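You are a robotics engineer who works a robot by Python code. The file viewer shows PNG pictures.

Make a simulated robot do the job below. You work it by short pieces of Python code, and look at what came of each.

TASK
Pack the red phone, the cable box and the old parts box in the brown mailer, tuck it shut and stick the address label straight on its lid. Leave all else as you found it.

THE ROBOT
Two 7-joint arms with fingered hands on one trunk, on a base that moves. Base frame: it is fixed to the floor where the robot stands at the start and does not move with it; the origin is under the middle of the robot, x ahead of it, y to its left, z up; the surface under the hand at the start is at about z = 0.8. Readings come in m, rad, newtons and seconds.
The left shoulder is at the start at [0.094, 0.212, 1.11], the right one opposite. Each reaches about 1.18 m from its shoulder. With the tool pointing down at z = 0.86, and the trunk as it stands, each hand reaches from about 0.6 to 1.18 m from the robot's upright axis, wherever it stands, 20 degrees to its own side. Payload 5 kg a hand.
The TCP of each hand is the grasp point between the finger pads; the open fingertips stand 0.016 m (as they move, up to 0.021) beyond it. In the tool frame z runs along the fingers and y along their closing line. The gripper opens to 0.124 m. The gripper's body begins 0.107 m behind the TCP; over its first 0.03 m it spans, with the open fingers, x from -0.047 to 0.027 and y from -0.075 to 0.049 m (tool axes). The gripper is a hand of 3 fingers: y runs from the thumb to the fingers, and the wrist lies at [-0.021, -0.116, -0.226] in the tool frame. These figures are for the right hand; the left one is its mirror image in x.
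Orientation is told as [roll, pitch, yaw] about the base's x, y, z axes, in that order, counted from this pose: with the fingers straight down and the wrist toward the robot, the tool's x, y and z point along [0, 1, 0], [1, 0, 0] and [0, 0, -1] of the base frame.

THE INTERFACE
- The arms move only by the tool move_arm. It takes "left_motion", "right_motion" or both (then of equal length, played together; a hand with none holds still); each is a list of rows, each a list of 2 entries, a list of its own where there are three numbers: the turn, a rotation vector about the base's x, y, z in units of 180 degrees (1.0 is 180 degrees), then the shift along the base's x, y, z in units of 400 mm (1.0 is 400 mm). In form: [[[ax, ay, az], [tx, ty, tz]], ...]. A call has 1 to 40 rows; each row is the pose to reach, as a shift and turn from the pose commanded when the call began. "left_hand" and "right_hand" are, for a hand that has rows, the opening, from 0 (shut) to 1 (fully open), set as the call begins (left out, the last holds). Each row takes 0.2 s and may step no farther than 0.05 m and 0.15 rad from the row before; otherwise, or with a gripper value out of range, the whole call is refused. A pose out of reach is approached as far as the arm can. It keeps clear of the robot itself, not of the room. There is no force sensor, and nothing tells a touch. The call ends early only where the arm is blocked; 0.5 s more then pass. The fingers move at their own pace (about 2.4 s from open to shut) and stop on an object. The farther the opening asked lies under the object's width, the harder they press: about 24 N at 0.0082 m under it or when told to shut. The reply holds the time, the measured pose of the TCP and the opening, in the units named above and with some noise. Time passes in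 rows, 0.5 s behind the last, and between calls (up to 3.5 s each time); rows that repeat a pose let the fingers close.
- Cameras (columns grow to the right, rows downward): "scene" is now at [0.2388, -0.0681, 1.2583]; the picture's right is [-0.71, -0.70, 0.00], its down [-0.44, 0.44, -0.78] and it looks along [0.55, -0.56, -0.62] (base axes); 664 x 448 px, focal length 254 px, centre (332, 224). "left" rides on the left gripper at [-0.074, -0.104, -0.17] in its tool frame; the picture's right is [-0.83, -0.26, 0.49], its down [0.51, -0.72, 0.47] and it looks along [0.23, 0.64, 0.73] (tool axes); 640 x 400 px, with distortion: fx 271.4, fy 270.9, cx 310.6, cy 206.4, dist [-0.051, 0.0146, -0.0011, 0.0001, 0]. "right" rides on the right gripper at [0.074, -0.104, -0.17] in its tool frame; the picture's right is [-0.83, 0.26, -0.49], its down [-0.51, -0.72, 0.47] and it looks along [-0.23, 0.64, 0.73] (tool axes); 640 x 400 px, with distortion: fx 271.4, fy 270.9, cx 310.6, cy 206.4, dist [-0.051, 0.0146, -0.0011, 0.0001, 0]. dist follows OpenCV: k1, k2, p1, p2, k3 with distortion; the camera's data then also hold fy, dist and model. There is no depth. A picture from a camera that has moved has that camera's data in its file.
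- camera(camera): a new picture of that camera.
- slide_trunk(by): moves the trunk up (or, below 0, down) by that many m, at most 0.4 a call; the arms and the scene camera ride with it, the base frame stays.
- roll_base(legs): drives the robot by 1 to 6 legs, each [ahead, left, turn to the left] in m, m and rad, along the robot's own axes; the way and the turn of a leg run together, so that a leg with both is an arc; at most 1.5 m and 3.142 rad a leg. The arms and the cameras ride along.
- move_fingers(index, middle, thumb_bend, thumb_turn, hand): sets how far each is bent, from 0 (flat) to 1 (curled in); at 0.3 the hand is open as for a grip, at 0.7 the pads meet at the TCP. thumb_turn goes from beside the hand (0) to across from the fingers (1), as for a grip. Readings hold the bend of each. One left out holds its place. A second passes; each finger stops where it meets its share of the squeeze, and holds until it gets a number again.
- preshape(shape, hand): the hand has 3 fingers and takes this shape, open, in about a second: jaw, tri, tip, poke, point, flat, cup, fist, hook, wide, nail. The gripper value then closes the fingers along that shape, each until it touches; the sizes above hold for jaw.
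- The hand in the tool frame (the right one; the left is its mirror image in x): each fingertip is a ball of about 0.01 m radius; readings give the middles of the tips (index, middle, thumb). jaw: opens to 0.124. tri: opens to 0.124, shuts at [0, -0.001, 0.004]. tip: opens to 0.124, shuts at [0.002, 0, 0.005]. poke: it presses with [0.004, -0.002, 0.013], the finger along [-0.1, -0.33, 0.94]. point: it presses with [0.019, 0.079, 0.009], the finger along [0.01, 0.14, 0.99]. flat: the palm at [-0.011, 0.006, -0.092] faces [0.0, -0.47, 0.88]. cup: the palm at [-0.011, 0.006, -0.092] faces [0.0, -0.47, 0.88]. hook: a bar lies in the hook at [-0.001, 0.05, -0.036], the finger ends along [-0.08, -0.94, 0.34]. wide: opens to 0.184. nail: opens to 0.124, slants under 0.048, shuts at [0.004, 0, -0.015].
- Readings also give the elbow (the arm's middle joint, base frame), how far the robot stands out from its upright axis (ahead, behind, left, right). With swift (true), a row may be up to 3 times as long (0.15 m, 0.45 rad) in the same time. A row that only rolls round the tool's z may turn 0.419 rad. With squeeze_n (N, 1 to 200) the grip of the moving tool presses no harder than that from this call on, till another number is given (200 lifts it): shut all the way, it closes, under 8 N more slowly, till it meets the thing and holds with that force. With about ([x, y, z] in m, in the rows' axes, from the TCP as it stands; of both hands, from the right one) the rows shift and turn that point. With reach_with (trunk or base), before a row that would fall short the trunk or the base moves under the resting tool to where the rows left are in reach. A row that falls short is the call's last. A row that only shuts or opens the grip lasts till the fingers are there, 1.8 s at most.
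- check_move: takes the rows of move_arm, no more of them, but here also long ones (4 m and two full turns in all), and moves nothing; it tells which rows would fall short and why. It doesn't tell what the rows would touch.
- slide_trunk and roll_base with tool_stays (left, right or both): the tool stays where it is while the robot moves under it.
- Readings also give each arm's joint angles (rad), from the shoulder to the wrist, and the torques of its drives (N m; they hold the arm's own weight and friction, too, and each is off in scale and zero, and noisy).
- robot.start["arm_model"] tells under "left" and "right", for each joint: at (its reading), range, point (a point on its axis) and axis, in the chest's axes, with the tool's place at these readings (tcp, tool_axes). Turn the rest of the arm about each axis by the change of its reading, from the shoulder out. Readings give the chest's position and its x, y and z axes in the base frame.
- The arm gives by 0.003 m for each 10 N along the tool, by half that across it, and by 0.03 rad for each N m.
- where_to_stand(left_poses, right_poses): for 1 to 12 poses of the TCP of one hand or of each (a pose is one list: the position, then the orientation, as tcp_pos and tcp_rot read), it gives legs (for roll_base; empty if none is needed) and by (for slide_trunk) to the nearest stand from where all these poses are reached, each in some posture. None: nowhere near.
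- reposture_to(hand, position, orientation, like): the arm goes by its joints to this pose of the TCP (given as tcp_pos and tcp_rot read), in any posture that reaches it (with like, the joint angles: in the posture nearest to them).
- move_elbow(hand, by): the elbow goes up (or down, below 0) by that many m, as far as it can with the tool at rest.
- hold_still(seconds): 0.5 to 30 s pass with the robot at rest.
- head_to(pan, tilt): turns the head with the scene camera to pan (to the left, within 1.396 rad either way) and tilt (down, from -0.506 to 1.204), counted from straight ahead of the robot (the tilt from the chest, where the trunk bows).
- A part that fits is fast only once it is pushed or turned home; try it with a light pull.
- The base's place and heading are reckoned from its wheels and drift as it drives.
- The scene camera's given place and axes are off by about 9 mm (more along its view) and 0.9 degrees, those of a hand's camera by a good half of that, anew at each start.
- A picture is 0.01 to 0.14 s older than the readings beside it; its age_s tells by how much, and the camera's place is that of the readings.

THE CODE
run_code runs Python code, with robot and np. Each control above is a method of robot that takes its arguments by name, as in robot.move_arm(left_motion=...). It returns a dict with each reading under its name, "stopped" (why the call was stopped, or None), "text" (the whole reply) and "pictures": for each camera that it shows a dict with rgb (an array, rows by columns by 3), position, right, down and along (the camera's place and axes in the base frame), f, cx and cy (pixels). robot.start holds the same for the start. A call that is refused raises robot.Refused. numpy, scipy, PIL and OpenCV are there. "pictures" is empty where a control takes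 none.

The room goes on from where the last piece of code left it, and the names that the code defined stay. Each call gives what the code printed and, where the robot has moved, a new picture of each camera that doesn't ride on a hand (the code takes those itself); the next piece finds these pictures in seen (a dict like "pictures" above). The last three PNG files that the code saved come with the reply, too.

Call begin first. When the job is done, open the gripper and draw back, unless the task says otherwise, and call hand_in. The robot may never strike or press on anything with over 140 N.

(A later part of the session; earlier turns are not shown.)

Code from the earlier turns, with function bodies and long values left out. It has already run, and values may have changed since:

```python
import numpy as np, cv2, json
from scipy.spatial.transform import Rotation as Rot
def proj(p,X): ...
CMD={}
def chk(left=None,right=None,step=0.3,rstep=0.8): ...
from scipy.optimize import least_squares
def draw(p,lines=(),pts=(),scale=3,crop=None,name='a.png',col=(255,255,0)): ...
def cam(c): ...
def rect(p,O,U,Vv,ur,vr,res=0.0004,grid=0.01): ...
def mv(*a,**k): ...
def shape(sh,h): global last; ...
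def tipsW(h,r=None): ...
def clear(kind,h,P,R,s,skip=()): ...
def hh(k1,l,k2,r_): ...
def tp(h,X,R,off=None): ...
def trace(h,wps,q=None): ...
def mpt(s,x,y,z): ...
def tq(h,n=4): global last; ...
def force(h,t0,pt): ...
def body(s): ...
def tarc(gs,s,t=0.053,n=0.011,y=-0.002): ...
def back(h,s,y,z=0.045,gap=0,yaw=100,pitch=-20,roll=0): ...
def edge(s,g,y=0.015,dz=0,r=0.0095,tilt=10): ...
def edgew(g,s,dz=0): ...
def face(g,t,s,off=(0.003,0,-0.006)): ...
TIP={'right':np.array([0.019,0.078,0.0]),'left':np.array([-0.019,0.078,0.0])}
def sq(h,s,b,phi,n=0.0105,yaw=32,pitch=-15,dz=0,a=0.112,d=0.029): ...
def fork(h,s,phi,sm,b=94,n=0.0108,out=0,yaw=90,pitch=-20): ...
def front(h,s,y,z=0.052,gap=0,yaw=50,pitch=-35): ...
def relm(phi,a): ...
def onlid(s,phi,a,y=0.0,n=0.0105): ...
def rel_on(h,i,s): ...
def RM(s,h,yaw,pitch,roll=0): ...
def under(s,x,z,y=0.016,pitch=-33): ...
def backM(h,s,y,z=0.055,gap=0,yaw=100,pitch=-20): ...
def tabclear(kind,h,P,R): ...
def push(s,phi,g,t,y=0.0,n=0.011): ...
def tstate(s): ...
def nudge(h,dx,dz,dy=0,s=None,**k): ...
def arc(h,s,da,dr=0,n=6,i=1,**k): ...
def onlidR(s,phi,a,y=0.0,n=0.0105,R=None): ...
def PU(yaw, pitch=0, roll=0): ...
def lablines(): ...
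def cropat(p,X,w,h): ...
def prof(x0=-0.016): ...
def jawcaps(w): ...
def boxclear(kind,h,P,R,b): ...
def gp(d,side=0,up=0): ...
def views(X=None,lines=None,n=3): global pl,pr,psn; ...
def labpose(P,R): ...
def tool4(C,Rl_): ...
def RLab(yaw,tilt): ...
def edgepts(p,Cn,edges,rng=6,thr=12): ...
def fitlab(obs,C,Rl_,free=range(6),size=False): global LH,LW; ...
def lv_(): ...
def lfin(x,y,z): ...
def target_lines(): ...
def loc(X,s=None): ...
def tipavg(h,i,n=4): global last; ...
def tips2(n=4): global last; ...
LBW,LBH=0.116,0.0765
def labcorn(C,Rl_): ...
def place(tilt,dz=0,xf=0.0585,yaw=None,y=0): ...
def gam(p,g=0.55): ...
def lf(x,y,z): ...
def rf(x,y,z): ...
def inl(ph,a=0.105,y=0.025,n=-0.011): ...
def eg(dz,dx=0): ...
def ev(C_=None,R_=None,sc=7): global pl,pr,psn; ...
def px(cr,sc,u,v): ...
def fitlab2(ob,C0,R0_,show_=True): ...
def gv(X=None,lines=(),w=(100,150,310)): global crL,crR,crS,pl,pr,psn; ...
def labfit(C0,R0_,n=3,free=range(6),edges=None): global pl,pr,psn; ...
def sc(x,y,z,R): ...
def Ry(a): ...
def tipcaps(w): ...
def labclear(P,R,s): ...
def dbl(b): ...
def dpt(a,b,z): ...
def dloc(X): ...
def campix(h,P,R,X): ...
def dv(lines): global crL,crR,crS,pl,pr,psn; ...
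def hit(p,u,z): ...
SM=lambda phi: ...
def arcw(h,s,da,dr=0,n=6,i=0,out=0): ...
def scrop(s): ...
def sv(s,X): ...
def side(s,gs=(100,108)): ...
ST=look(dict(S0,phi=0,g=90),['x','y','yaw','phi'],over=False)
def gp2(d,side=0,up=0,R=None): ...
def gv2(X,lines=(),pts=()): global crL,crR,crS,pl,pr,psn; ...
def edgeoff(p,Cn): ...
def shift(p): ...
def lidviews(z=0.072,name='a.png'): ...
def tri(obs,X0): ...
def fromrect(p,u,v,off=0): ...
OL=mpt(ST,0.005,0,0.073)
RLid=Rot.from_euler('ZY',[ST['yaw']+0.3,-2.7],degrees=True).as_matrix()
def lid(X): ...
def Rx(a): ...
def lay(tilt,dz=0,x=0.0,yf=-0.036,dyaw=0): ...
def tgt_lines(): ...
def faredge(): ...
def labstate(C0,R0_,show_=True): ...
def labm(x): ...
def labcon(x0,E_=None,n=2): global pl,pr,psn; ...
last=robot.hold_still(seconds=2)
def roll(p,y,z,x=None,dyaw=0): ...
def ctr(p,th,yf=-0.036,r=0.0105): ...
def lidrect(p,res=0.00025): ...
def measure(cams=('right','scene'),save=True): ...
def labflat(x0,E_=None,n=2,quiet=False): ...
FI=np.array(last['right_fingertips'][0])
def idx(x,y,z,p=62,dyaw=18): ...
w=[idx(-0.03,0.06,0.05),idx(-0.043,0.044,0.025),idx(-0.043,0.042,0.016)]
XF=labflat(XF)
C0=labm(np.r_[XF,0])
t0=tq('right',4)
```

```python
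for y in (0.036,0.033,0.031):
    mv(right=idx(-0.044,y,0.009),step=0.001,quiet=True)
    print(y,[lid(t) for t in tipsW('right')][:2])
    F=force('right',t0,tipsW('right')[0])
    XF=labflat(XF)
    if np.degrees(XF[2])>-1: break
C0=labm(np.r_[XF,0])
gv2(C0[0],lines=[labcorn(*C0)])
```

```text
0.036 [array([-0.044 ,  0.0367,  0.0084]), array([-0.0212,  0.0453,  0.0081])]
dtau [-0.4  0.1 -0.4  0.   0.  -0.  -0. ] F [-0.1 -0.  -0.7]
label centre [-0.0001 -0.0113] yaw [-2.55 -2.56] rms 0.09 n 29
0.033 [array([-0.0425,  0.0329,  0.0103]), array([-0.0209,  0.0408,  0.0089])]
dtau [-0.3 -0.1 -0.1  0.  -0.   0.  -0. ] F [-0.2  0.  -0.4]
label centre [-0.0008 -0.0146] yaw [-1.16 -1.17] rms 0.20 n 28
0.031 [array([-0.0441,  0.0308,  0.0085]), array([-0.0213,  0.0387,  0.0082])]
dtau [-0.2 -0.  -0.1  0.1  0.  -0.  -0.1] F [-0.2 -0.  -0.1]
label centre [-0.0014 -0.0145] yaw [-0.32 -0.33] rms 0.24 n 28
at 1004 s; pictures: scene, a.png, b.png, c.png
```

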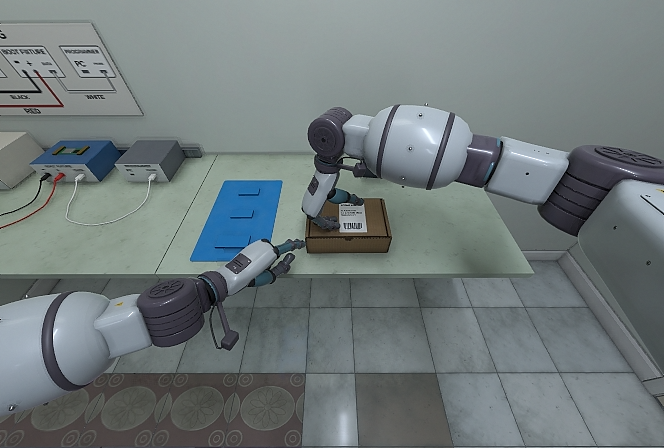

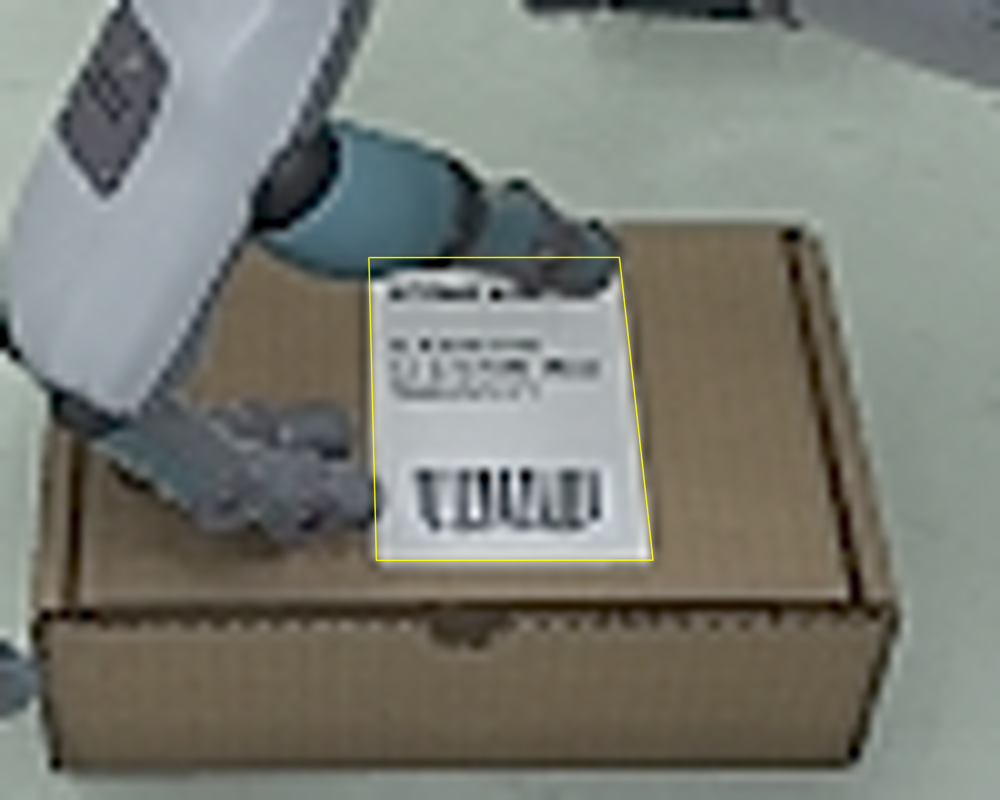

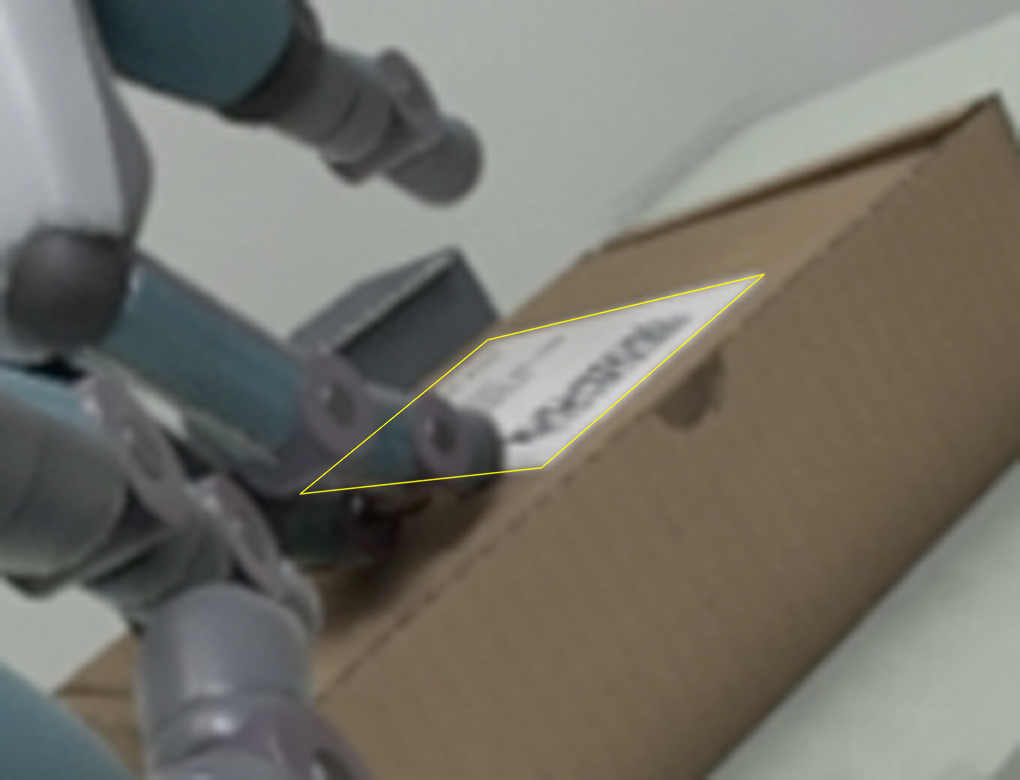

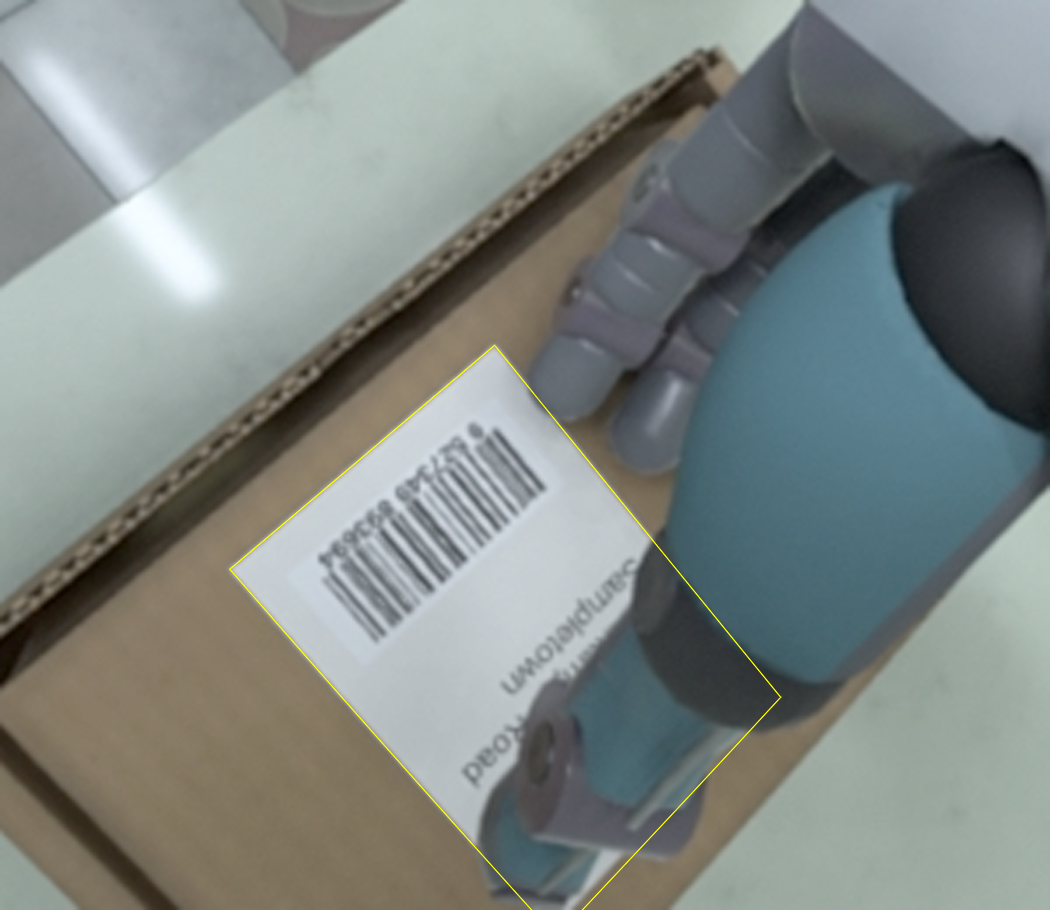

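```python
mv(right=idx(-0.044,0.0302,0.009),step=0.001,quiet=True)
XF=labflat(XF)
mv(right=[idx(-0.044,0.038,0.0095),idx(-0.044,0.042,0.03)],step=0.003,quiet=True)
XF=labflat(XF)
print(TIP)
```

```text
label centre [-0.0009 -0.016 ] yaw [-0.33 -0.37] rms 0.27 n 28
label centre [-0.001  -0.0152] yaw [0.06 0.07] rms 0.02 n 32
{'right': array([0.019, 0.078, 0.   ]), 'left': array([-0.019,  0.078,  0.   ])}
at 1007 s; pictures: scene
```

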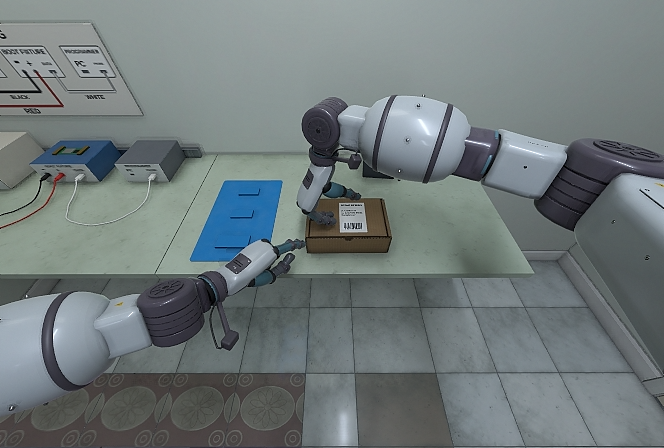

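```python
from PIL import Image
for c,n in (('right','a.png'),('scene','b.png')):
    p=cam(c)
    Image.fromarray(rect(gam(p,0.7),OL,-RLid[:,1],RLid[:,0],(-0.125,0.125),(-0.09,0.085),res=0.00025)).save(n)
print(last['right_joint angles'])
RR=RM(ST,'right',95,-5)
```

```text
[1.768, 0.447, -1.478, 1.628, 1.466, -1.473, -0.784]
at 1007 s; pictures: a.png, b.png
```

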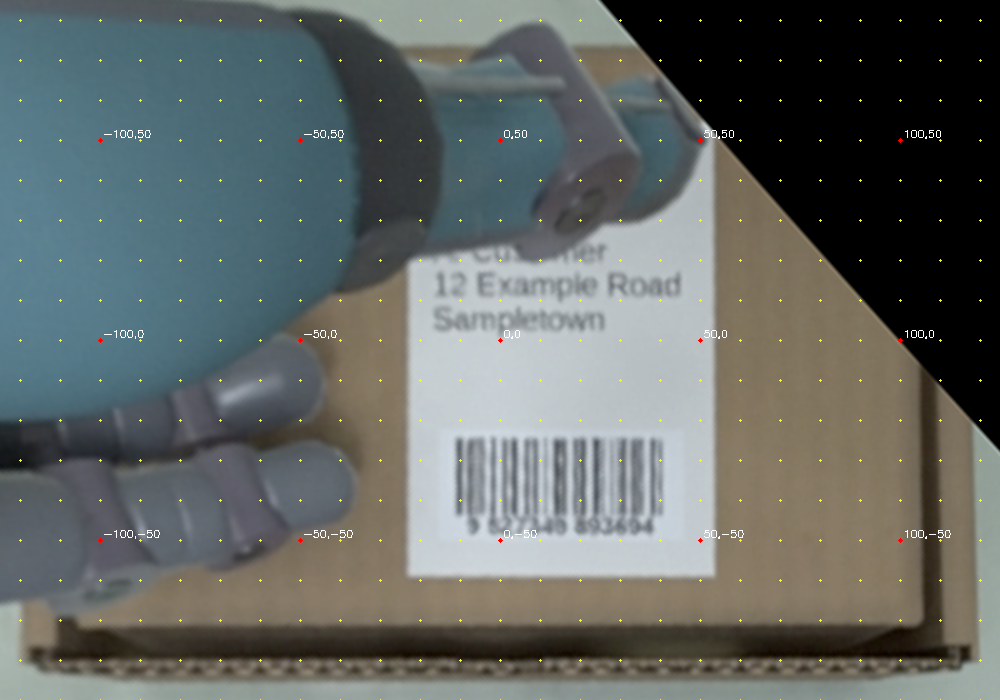

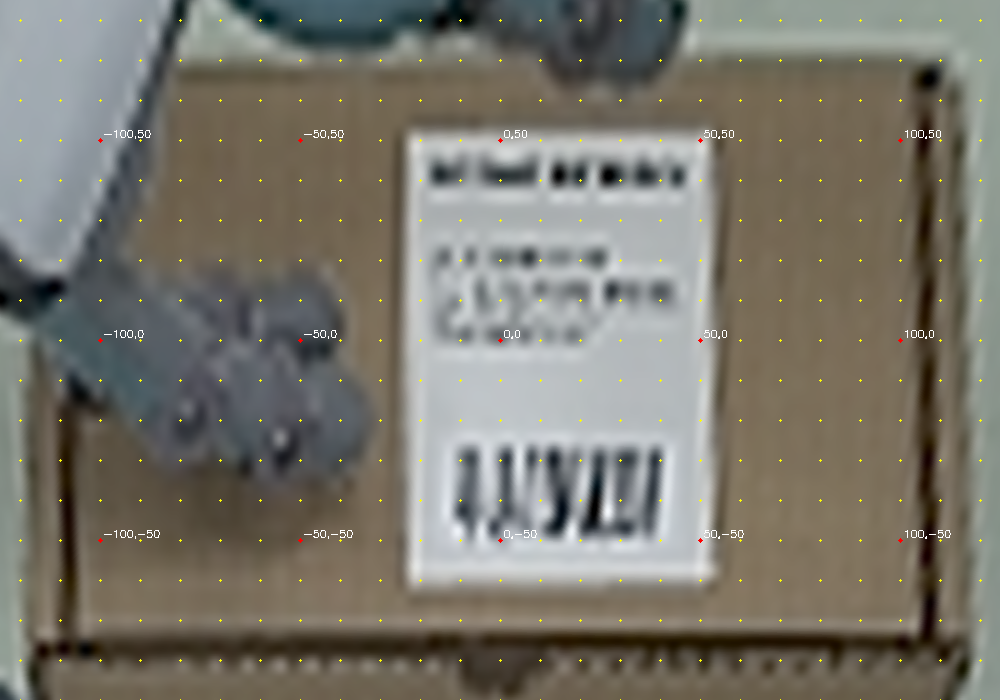

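```python
def L(x,y,z): return OL+RLid@np.array([x,y,z])
LC=lid(labm(np.r_[XF,0])[0])
print(LC, np.degrees((Rot.from_matrix(RR)*Rot.from_matrix(CMD['right'][1]).inv()).magnitude()))
chk(right=[idx(-0.044,0.042,0.09),tp('right',L(LC[0],LC[1],0.08),RR),tp('right',L(LC[0],LC[1],0.0),RR)])
```

```text
[-0.001  -0.0152 -0.    ] 37.5992500440281
every row is in reach
right fingertips at the last pose, as now bent (base frame): [[0.453, -0.89, 0.862], [0.477, -0.896, 0.862], [0.457, -0.98, 0.861]]
at 1007 s; pictures: scene
```

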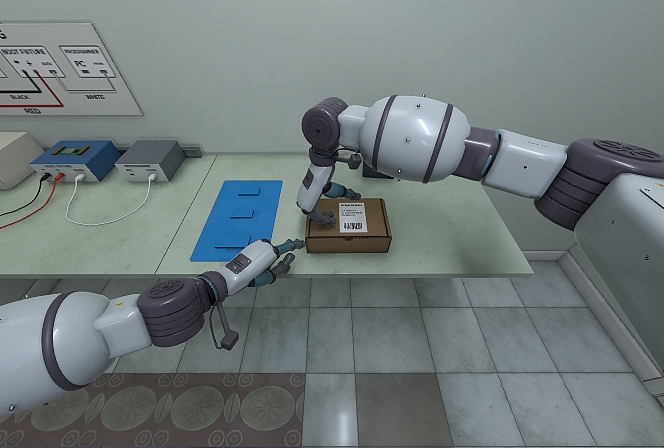

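```python
mv(right=idx(-0.044,0.042,0.09),step=0.02,quiet=True)
shape('point','right')
mv(right=[tp('right',L(LC[0],LC[1],0.08),RR),tp('right',L(LC[0],LC[1],0.025),RR)],step=0.015,rstep=0.1,squeeze_n=40)
print([lid(t) for t in tipsW('right')])
print(hh('point',CMD['left'],'point',CMD['right']),clear('point','right',*CMD['right'],ST))
C0=labm(np.r_[XF,0])
gv2(C0[0],lines=[labcorn(*C0)])
```

```text
right pos [ 0.7482 -0.1367  0.8909] rpy [ 0.1 -4.9 95.5] w 0.119 err [ 0.001   0.0005 -0.0002] rerr [-0.1  0.  -0. ] j [1.536, 0.738, -1.185, 1.454, 1.878, -1.223, -1.127] elb [ 0.4086 -0.5073  1.1104]
t 1012.8 stopped None
[array([ 0.    , -0.0152,  0.0244]), array([ 0.0432, -0.1038,  0.0851]), array([ 0.0011, -0.0578,  0.0534])]
(162, 'idx2', 'idx2') {'lid': (16, 'idx2')}
at 1013 s; pictures: scene, a.png, b.png, c.png
```

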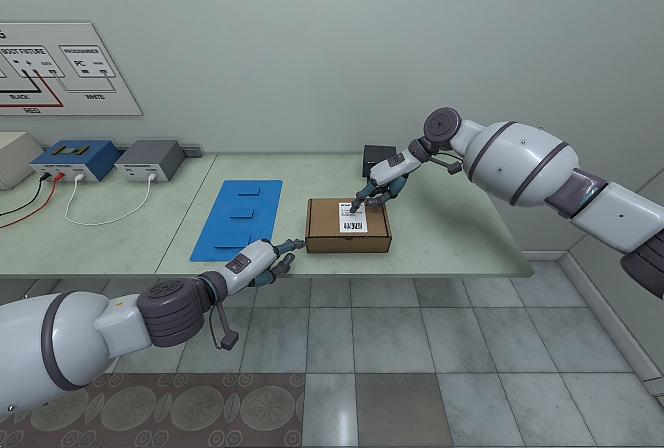

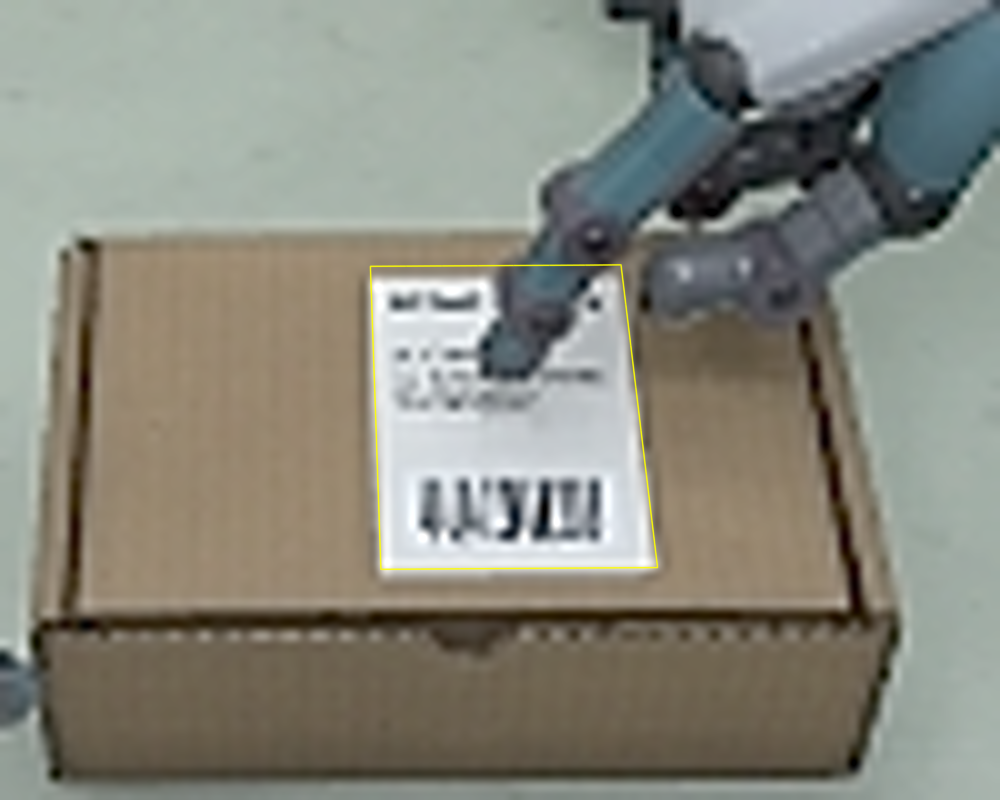

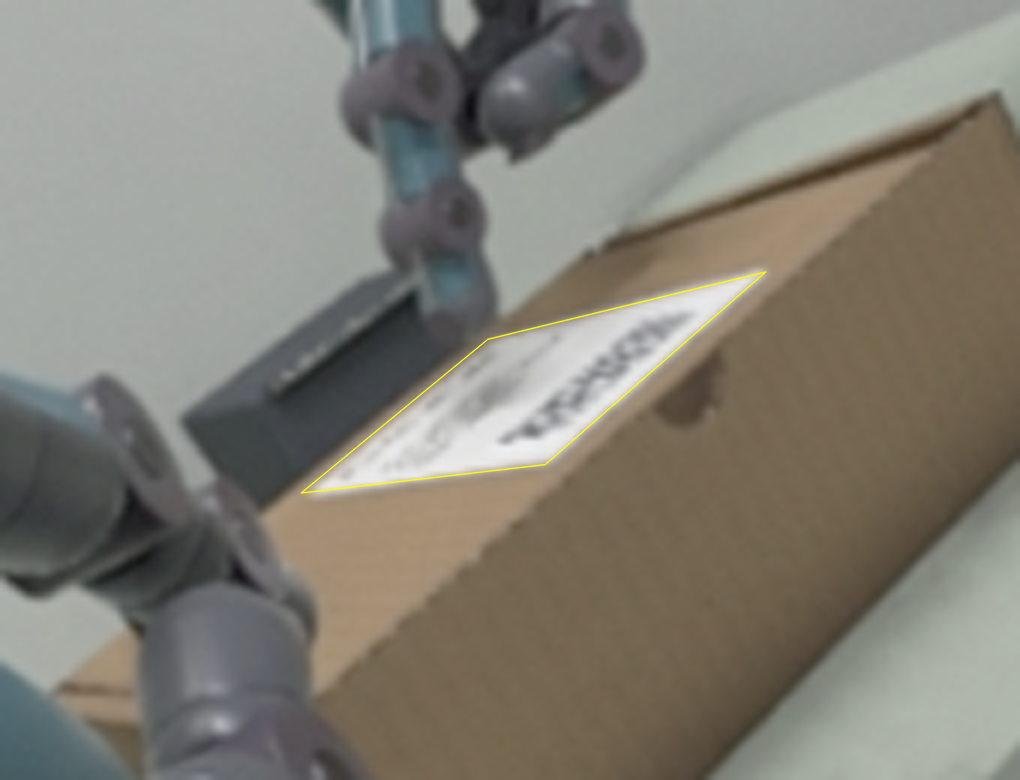

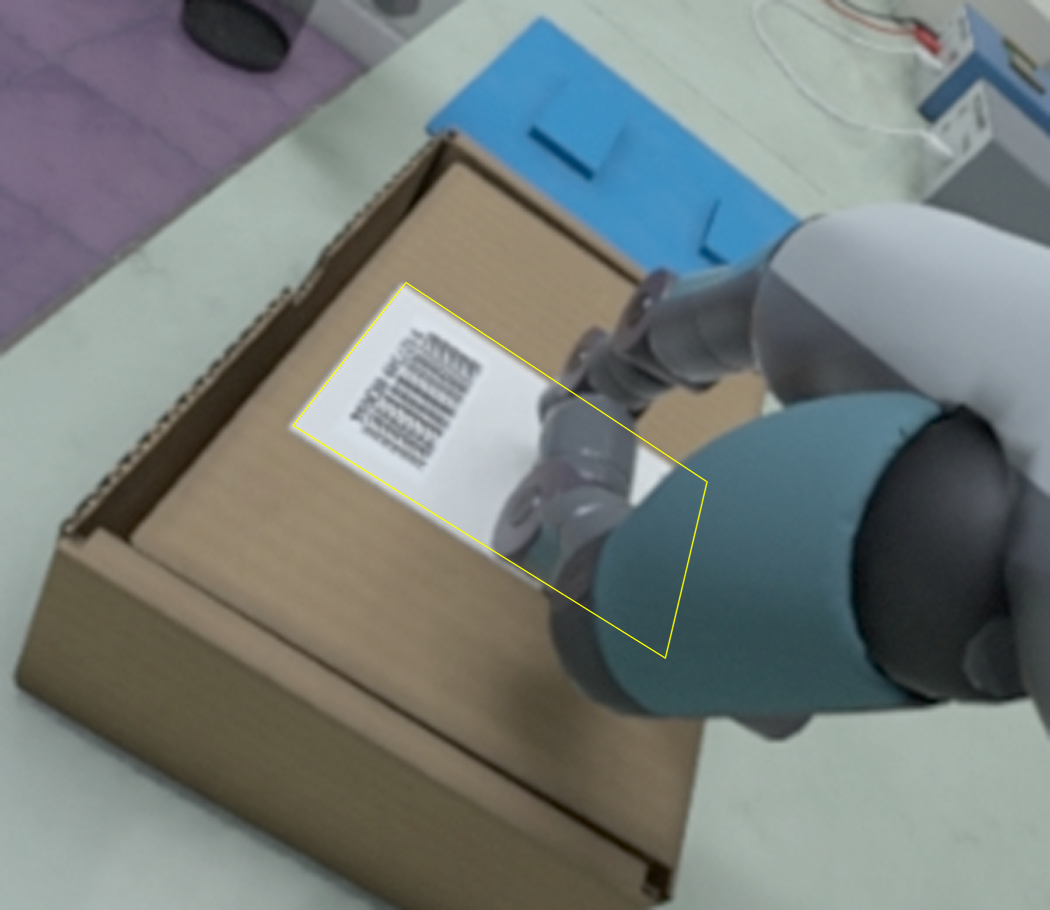

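```python
def pp(x,y,z): return tp('right',L(x,y,z),RR)
mv(right=pp(LC[0],LC[1],0.013),step=0.002,quiet=True)
t0=tq('right',4)
for z in (0.011,0.0095,0.008,0.007,0.006,0.005,0.004):
    mv(right=pp(LC[0],LC[1],z),step=0.001,quiet=True)
    print(z,lid(tipsW('right')[0]),end=' ')
    F=force('right',t0,tipsW('right')[0])
    if F[2]<-3.5: break
gv2(C0[0],lines=[labcorn(*C0)])
```

```text
0.011 [-0.0004 -0.0163  0.0115] dtau [ 0.1  0.1 -0.1  0.   0.   0.  -0. ] F [-0.1 -0.1  0. ]
0.0095 [-0.0006 -0.0161  0.0087] dtau [ 0.1  0.1 -0.1  0.3 -0.  -0.  -0. ] F [-0.2 -0.1  0.1]
0.008 [-0.0013 -0.0163  0.0079] dtau [-0.2 -0.  -0.1 -0.  -0.   0.  -0. ] F [ 0.1  0.1 -0.3]
0.007 [-0.0016 -0.015   0.008 ] dtau [-0.5  0.1 -0.7  0.  -0.1 -0.1 -0. ] F [-0.   0.2 -1. ]
0.006 [-0.0016 -0.0139  0.0081] dtau [-1.   0.5 -1.5 -0.1 -0.4 -0.2 -0. ] F [ 0.3 -0.1 -2.5]
0.005 [-0.0008 -0.0146  0.0075] dtau [-1.7  0.2 -2.  -0.6 -0.5 -0.1 -0.1] F [-0.8 -0.4 -2.2]
0.004 [-0.0014 -0.0153  0.0072] dtau [-1.9  0.4 -2.2 -1.  -0.6  0.  -0.1] F [ 1.   0.7 -3.9]
at 1035 s; pictures: scene, a.png, b.png, c.png
```

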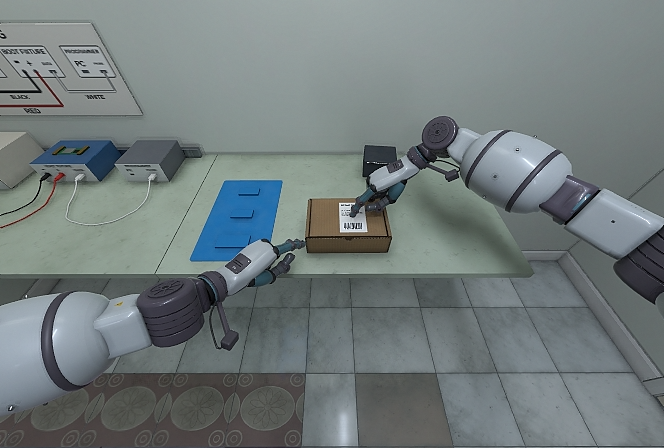

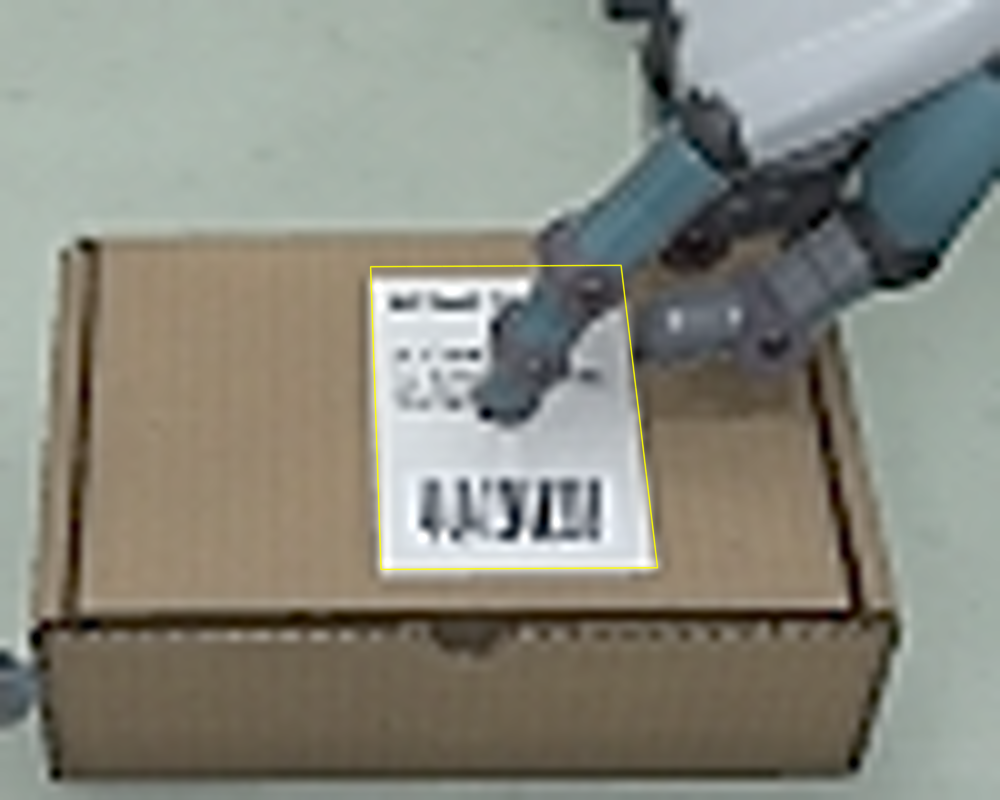

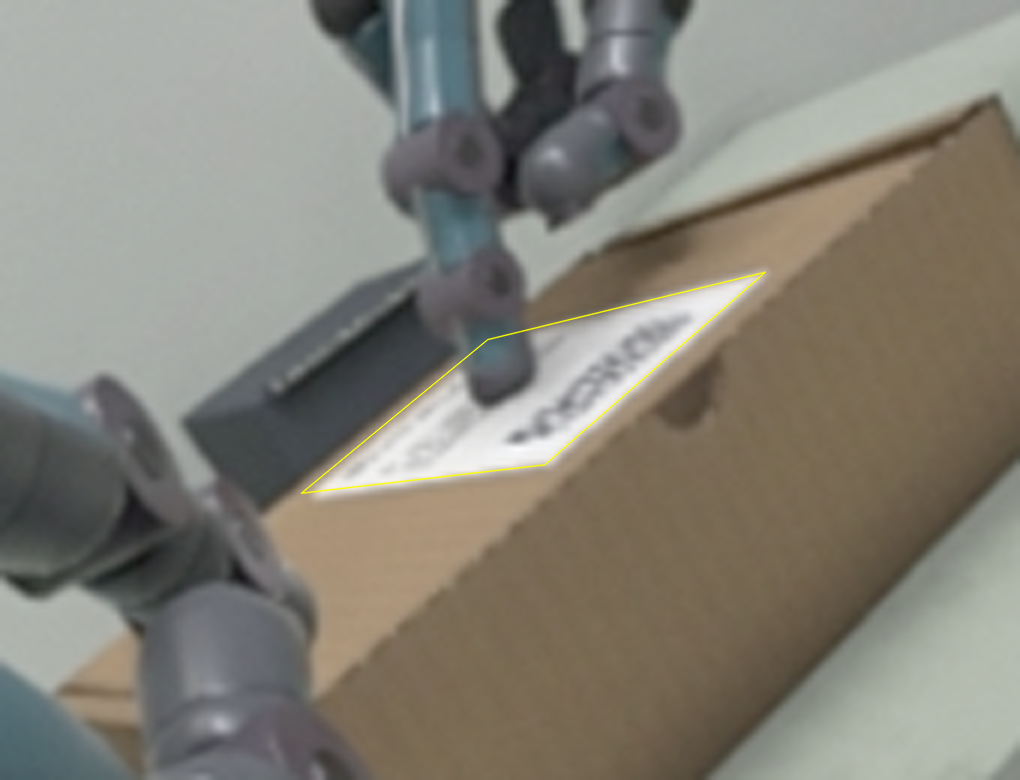

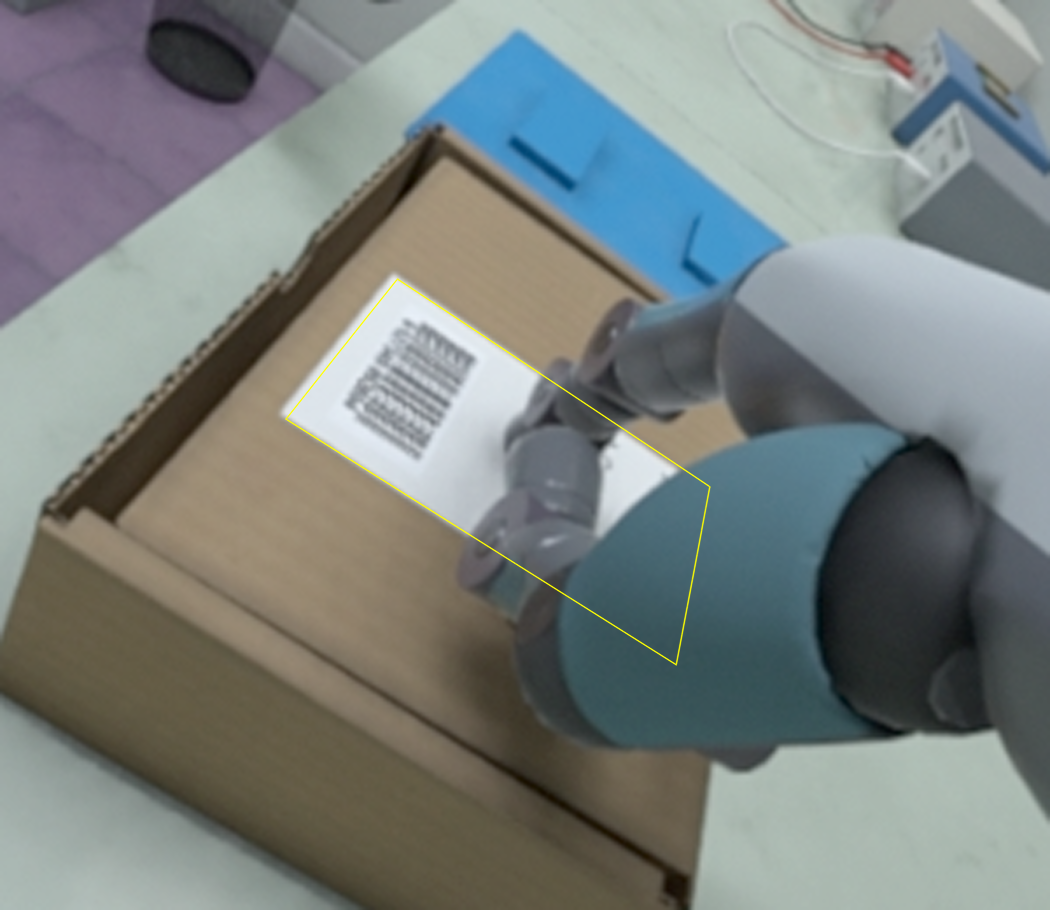

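```python
def avg(c,n=6):
    P=[cam(c) for i in range(n)]; p=dict(P[-1]); p['rgb']=np.mean([q['rgb'].astype(float) for q in P],0).round().astype(np.uint8); return p
A1={c:avg(c) for c in ('left','right')}
mv(right=pp(LC[0],LC[1],0.014),step=0.001,quiet=True)
A2={c:avg(c) for c in ('left','right')}
cr=cropat(A1['left'],C0[0],110,70)
draw(gam(A1['left'],0.7),[labcorn(*C0)],(),scale=10,crop=cr,name='a.png')
draw(gam(A2['left'],0.7),[labcorn(*C0)],(),scale=10,crop=cr,name='b.png')
draw(gam(A2['right'],0.7),[labcorn(*C0)],(),scale=5,crop=cropat(A2['right'],C0[0],220,180),name='c.png')
```

```text
at 1037 s; pictures: scene, a.png, b.png, c.png
```

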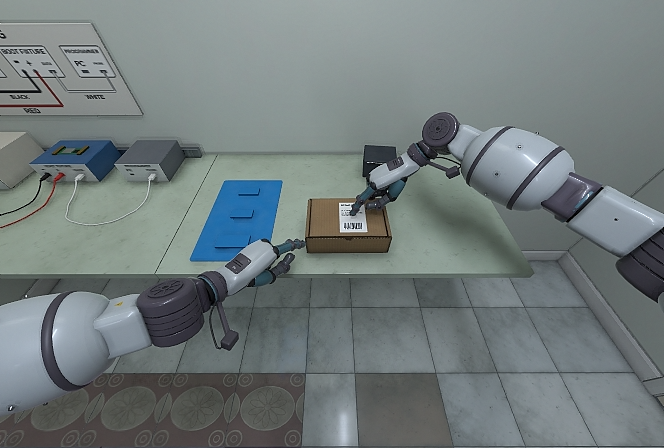

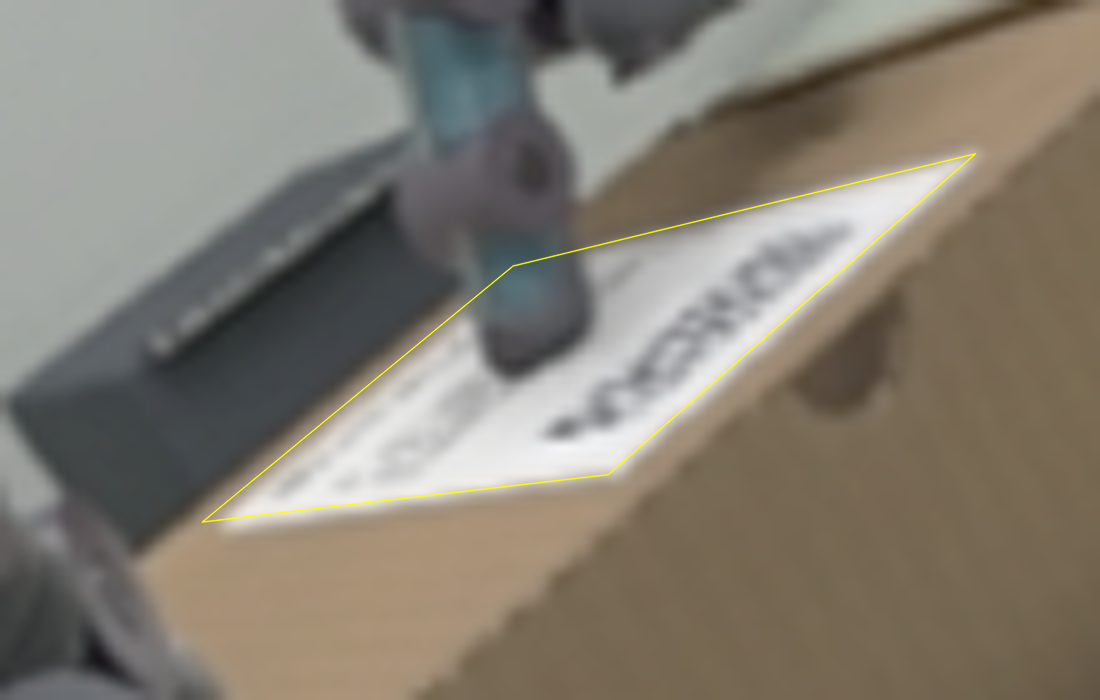

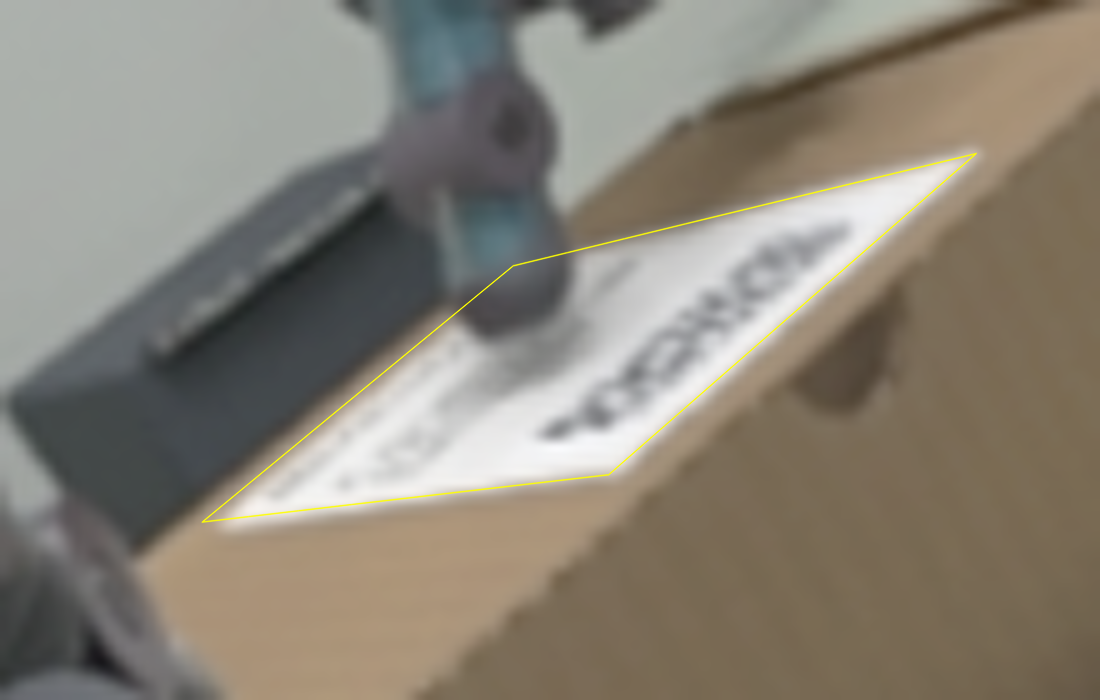

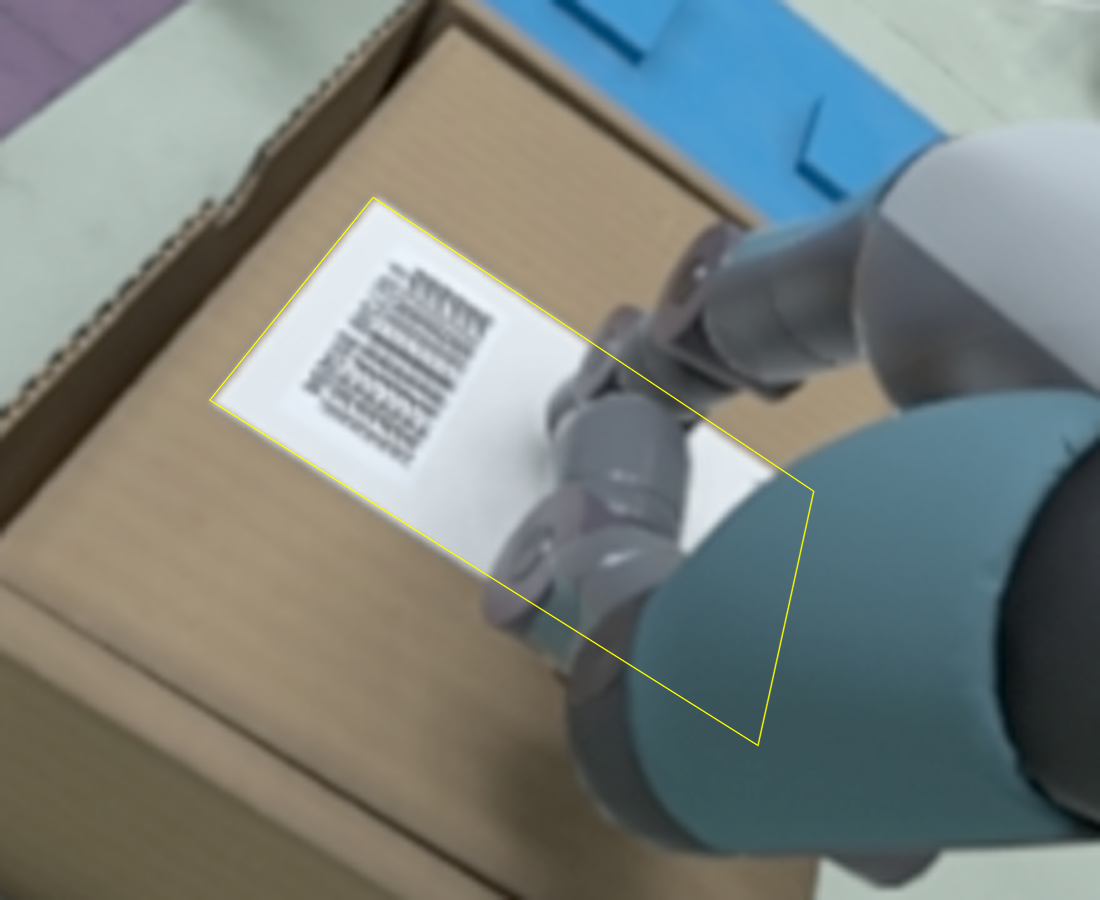

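```python
mv(right=[pp(LC[0],LC[1],0.06),pp(0.06,0.0,0.09)],step=0.015,quiet=True)
A3={c:avg(c) for c in ('left','right','scene')}
draw(gam(A3['left'],0.7),[labcorn(*C0)],(),scale=10,crop=cr,name='a.png')
draw(gam(A3['scene'],0.7),[labcorn(*C0)],(),scale=10,crop=cropat(A3['scene'],C0[0],100,80),name='b.png')
draw(gam(A3['right'],0.7),[labcorn(*C0)],(),scale=5,crop=cropat(A3['right'],C0[0],220,180),name='c.png')
print(A3['left']['position'],np.linalg.norm(A3['left']['position']-C0[0]),lid(A3['left']['position']))
```

```text
[0.3655 0.1513 0.9585] 0.4239765694562942 [-0.3501  0.2027  0.1021]
at 1039 s; pictures: scene, a.png, b.png, c.png
```

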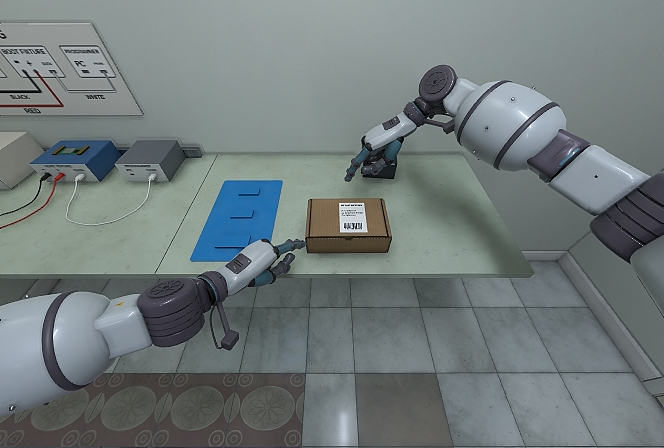

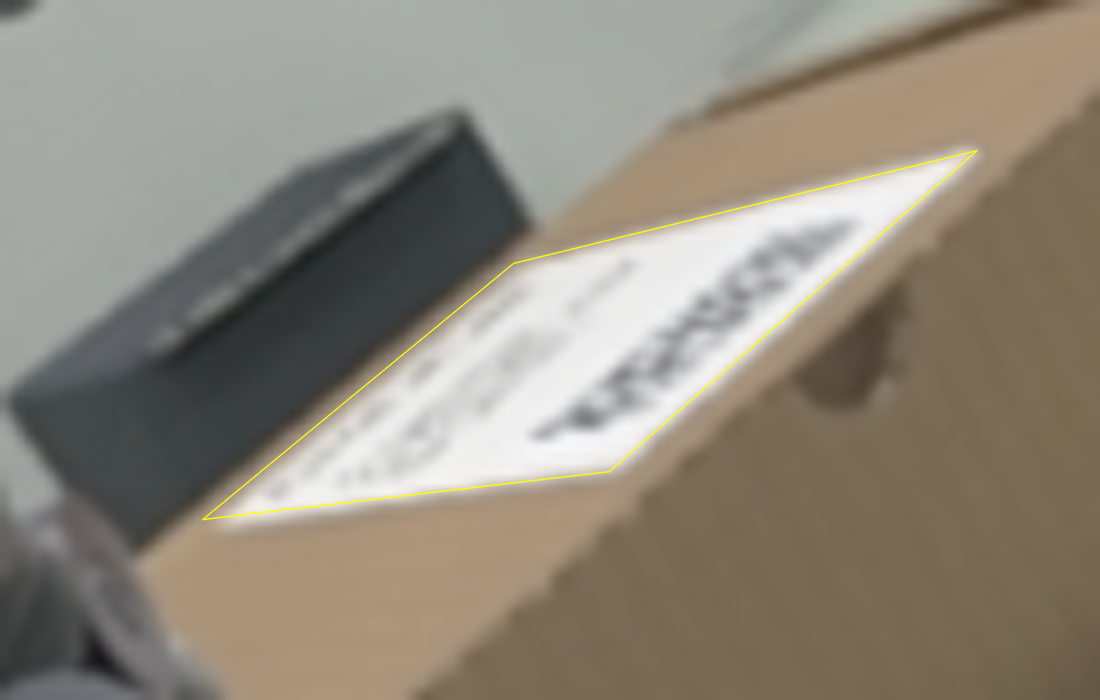

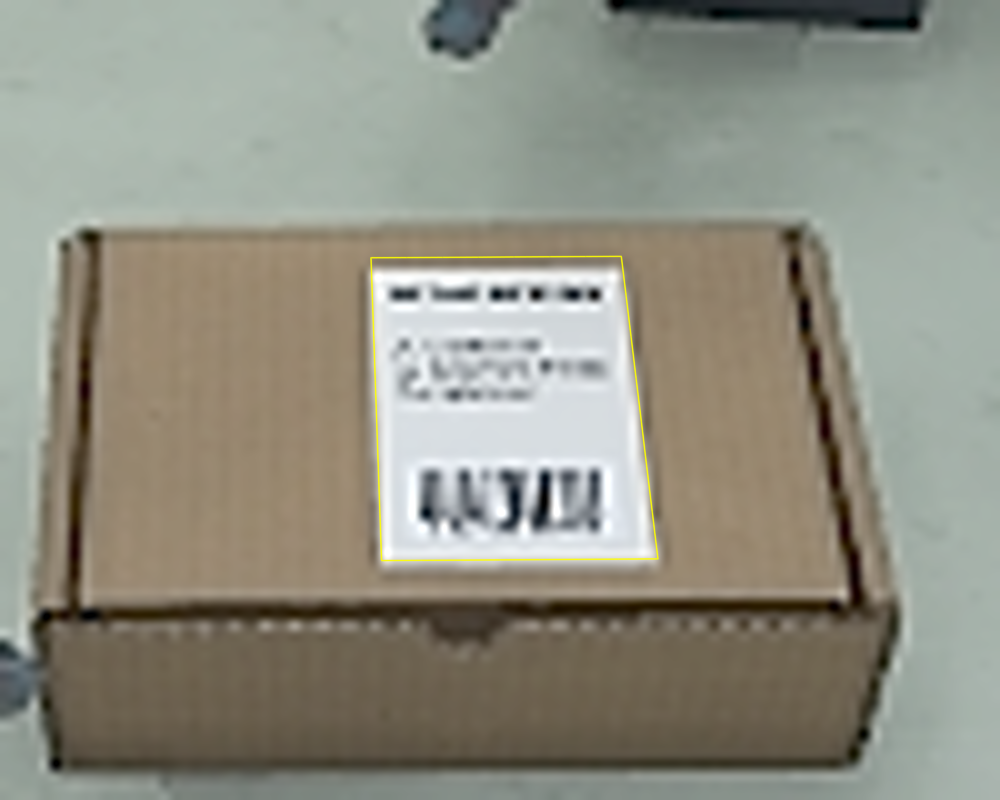

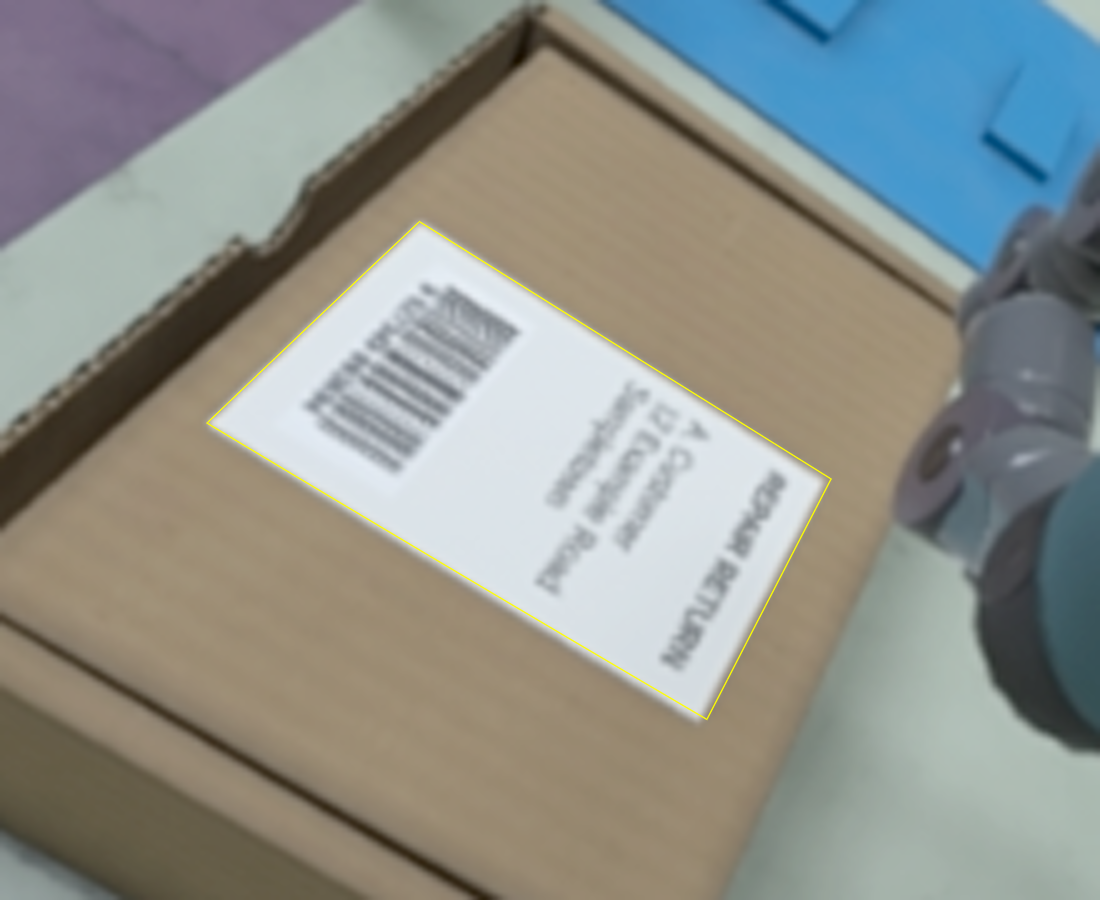

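```python
def lab6(x): 
    R_=RLid@Rot.from_euler('xyz',x[3:6]).as_matrix(); return labcorn(OL+RLid@np.array(x[:3]),R_)
def fit6(P_,x0=None,w=dict(left=1,right=1,scene=0.4)):
    x=np.r_[LC[0],LC[1],0,0,0,0] if x0 is None else np.array(x0)
    for rng in (4,2.5,2.5):
        O_=[(P_[c],w[c],edgepts(P_[c],lab6(x),[(e,(0.12,0.88)) for e in range(4)],rng)) for c in P_]
        def f(x):
            Cn=lab6(x); return np.array([ww*(proj(p,Cn[e]+(Cn[e+1]-Cn[e])*t)[0]-u)@nn for p,ww,pts in O_ for e,t,u,nn in pts])
        s_=least_squares(f,x,loss='soft_l1',f_scale=0.4,x_scale=[0.01]*3+[0.1]*3); x=s_.x
    print(list(P_),(x[:3]*1000).round(1),np.degrees(x[3:]).round(2),'rms %.2f n %d'%(np.sqrt(np.mean(s_.fun**2)),len(s_.fun)),'corner z',[round(lid(c)[2]*1000,1) for c in lab6(x)[:4]]); return x
x6=fit6(A3); fit6({c:A3[c] for c in ('left','right')}); fit6({c:A3[c] for c in ('right',)});
```

```text
['left', 'right', 'scene'] [ -1.5 -15.5  -0.8] [ 0.01  0.46 -0.13] rms 0.27 n 120 corner z [np.float64(-0.4), np.float64(-1.3), np.float64(-1.3), np.float64(-0.4)]
['left', 'right'] [ -1.4 -15.5  -0.8] [-0.01  0.41 -0.13] rms 0.30 n 80 corner z [np.float64(-0.4), np.float64(-1.2), np.float64(-1.2), np.float64(-0.4)]
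['right'] [ -1.7 -13.7  -3.2] [ 1.01  0.62 -0.19] rms 0.07 n 40 corner z [np.float64(-3.2), np.float64(-4.5), np.float64(-3.2), np.float64(-1.9)]
at 1039 s; pictures: none, as the robot has not moved
```

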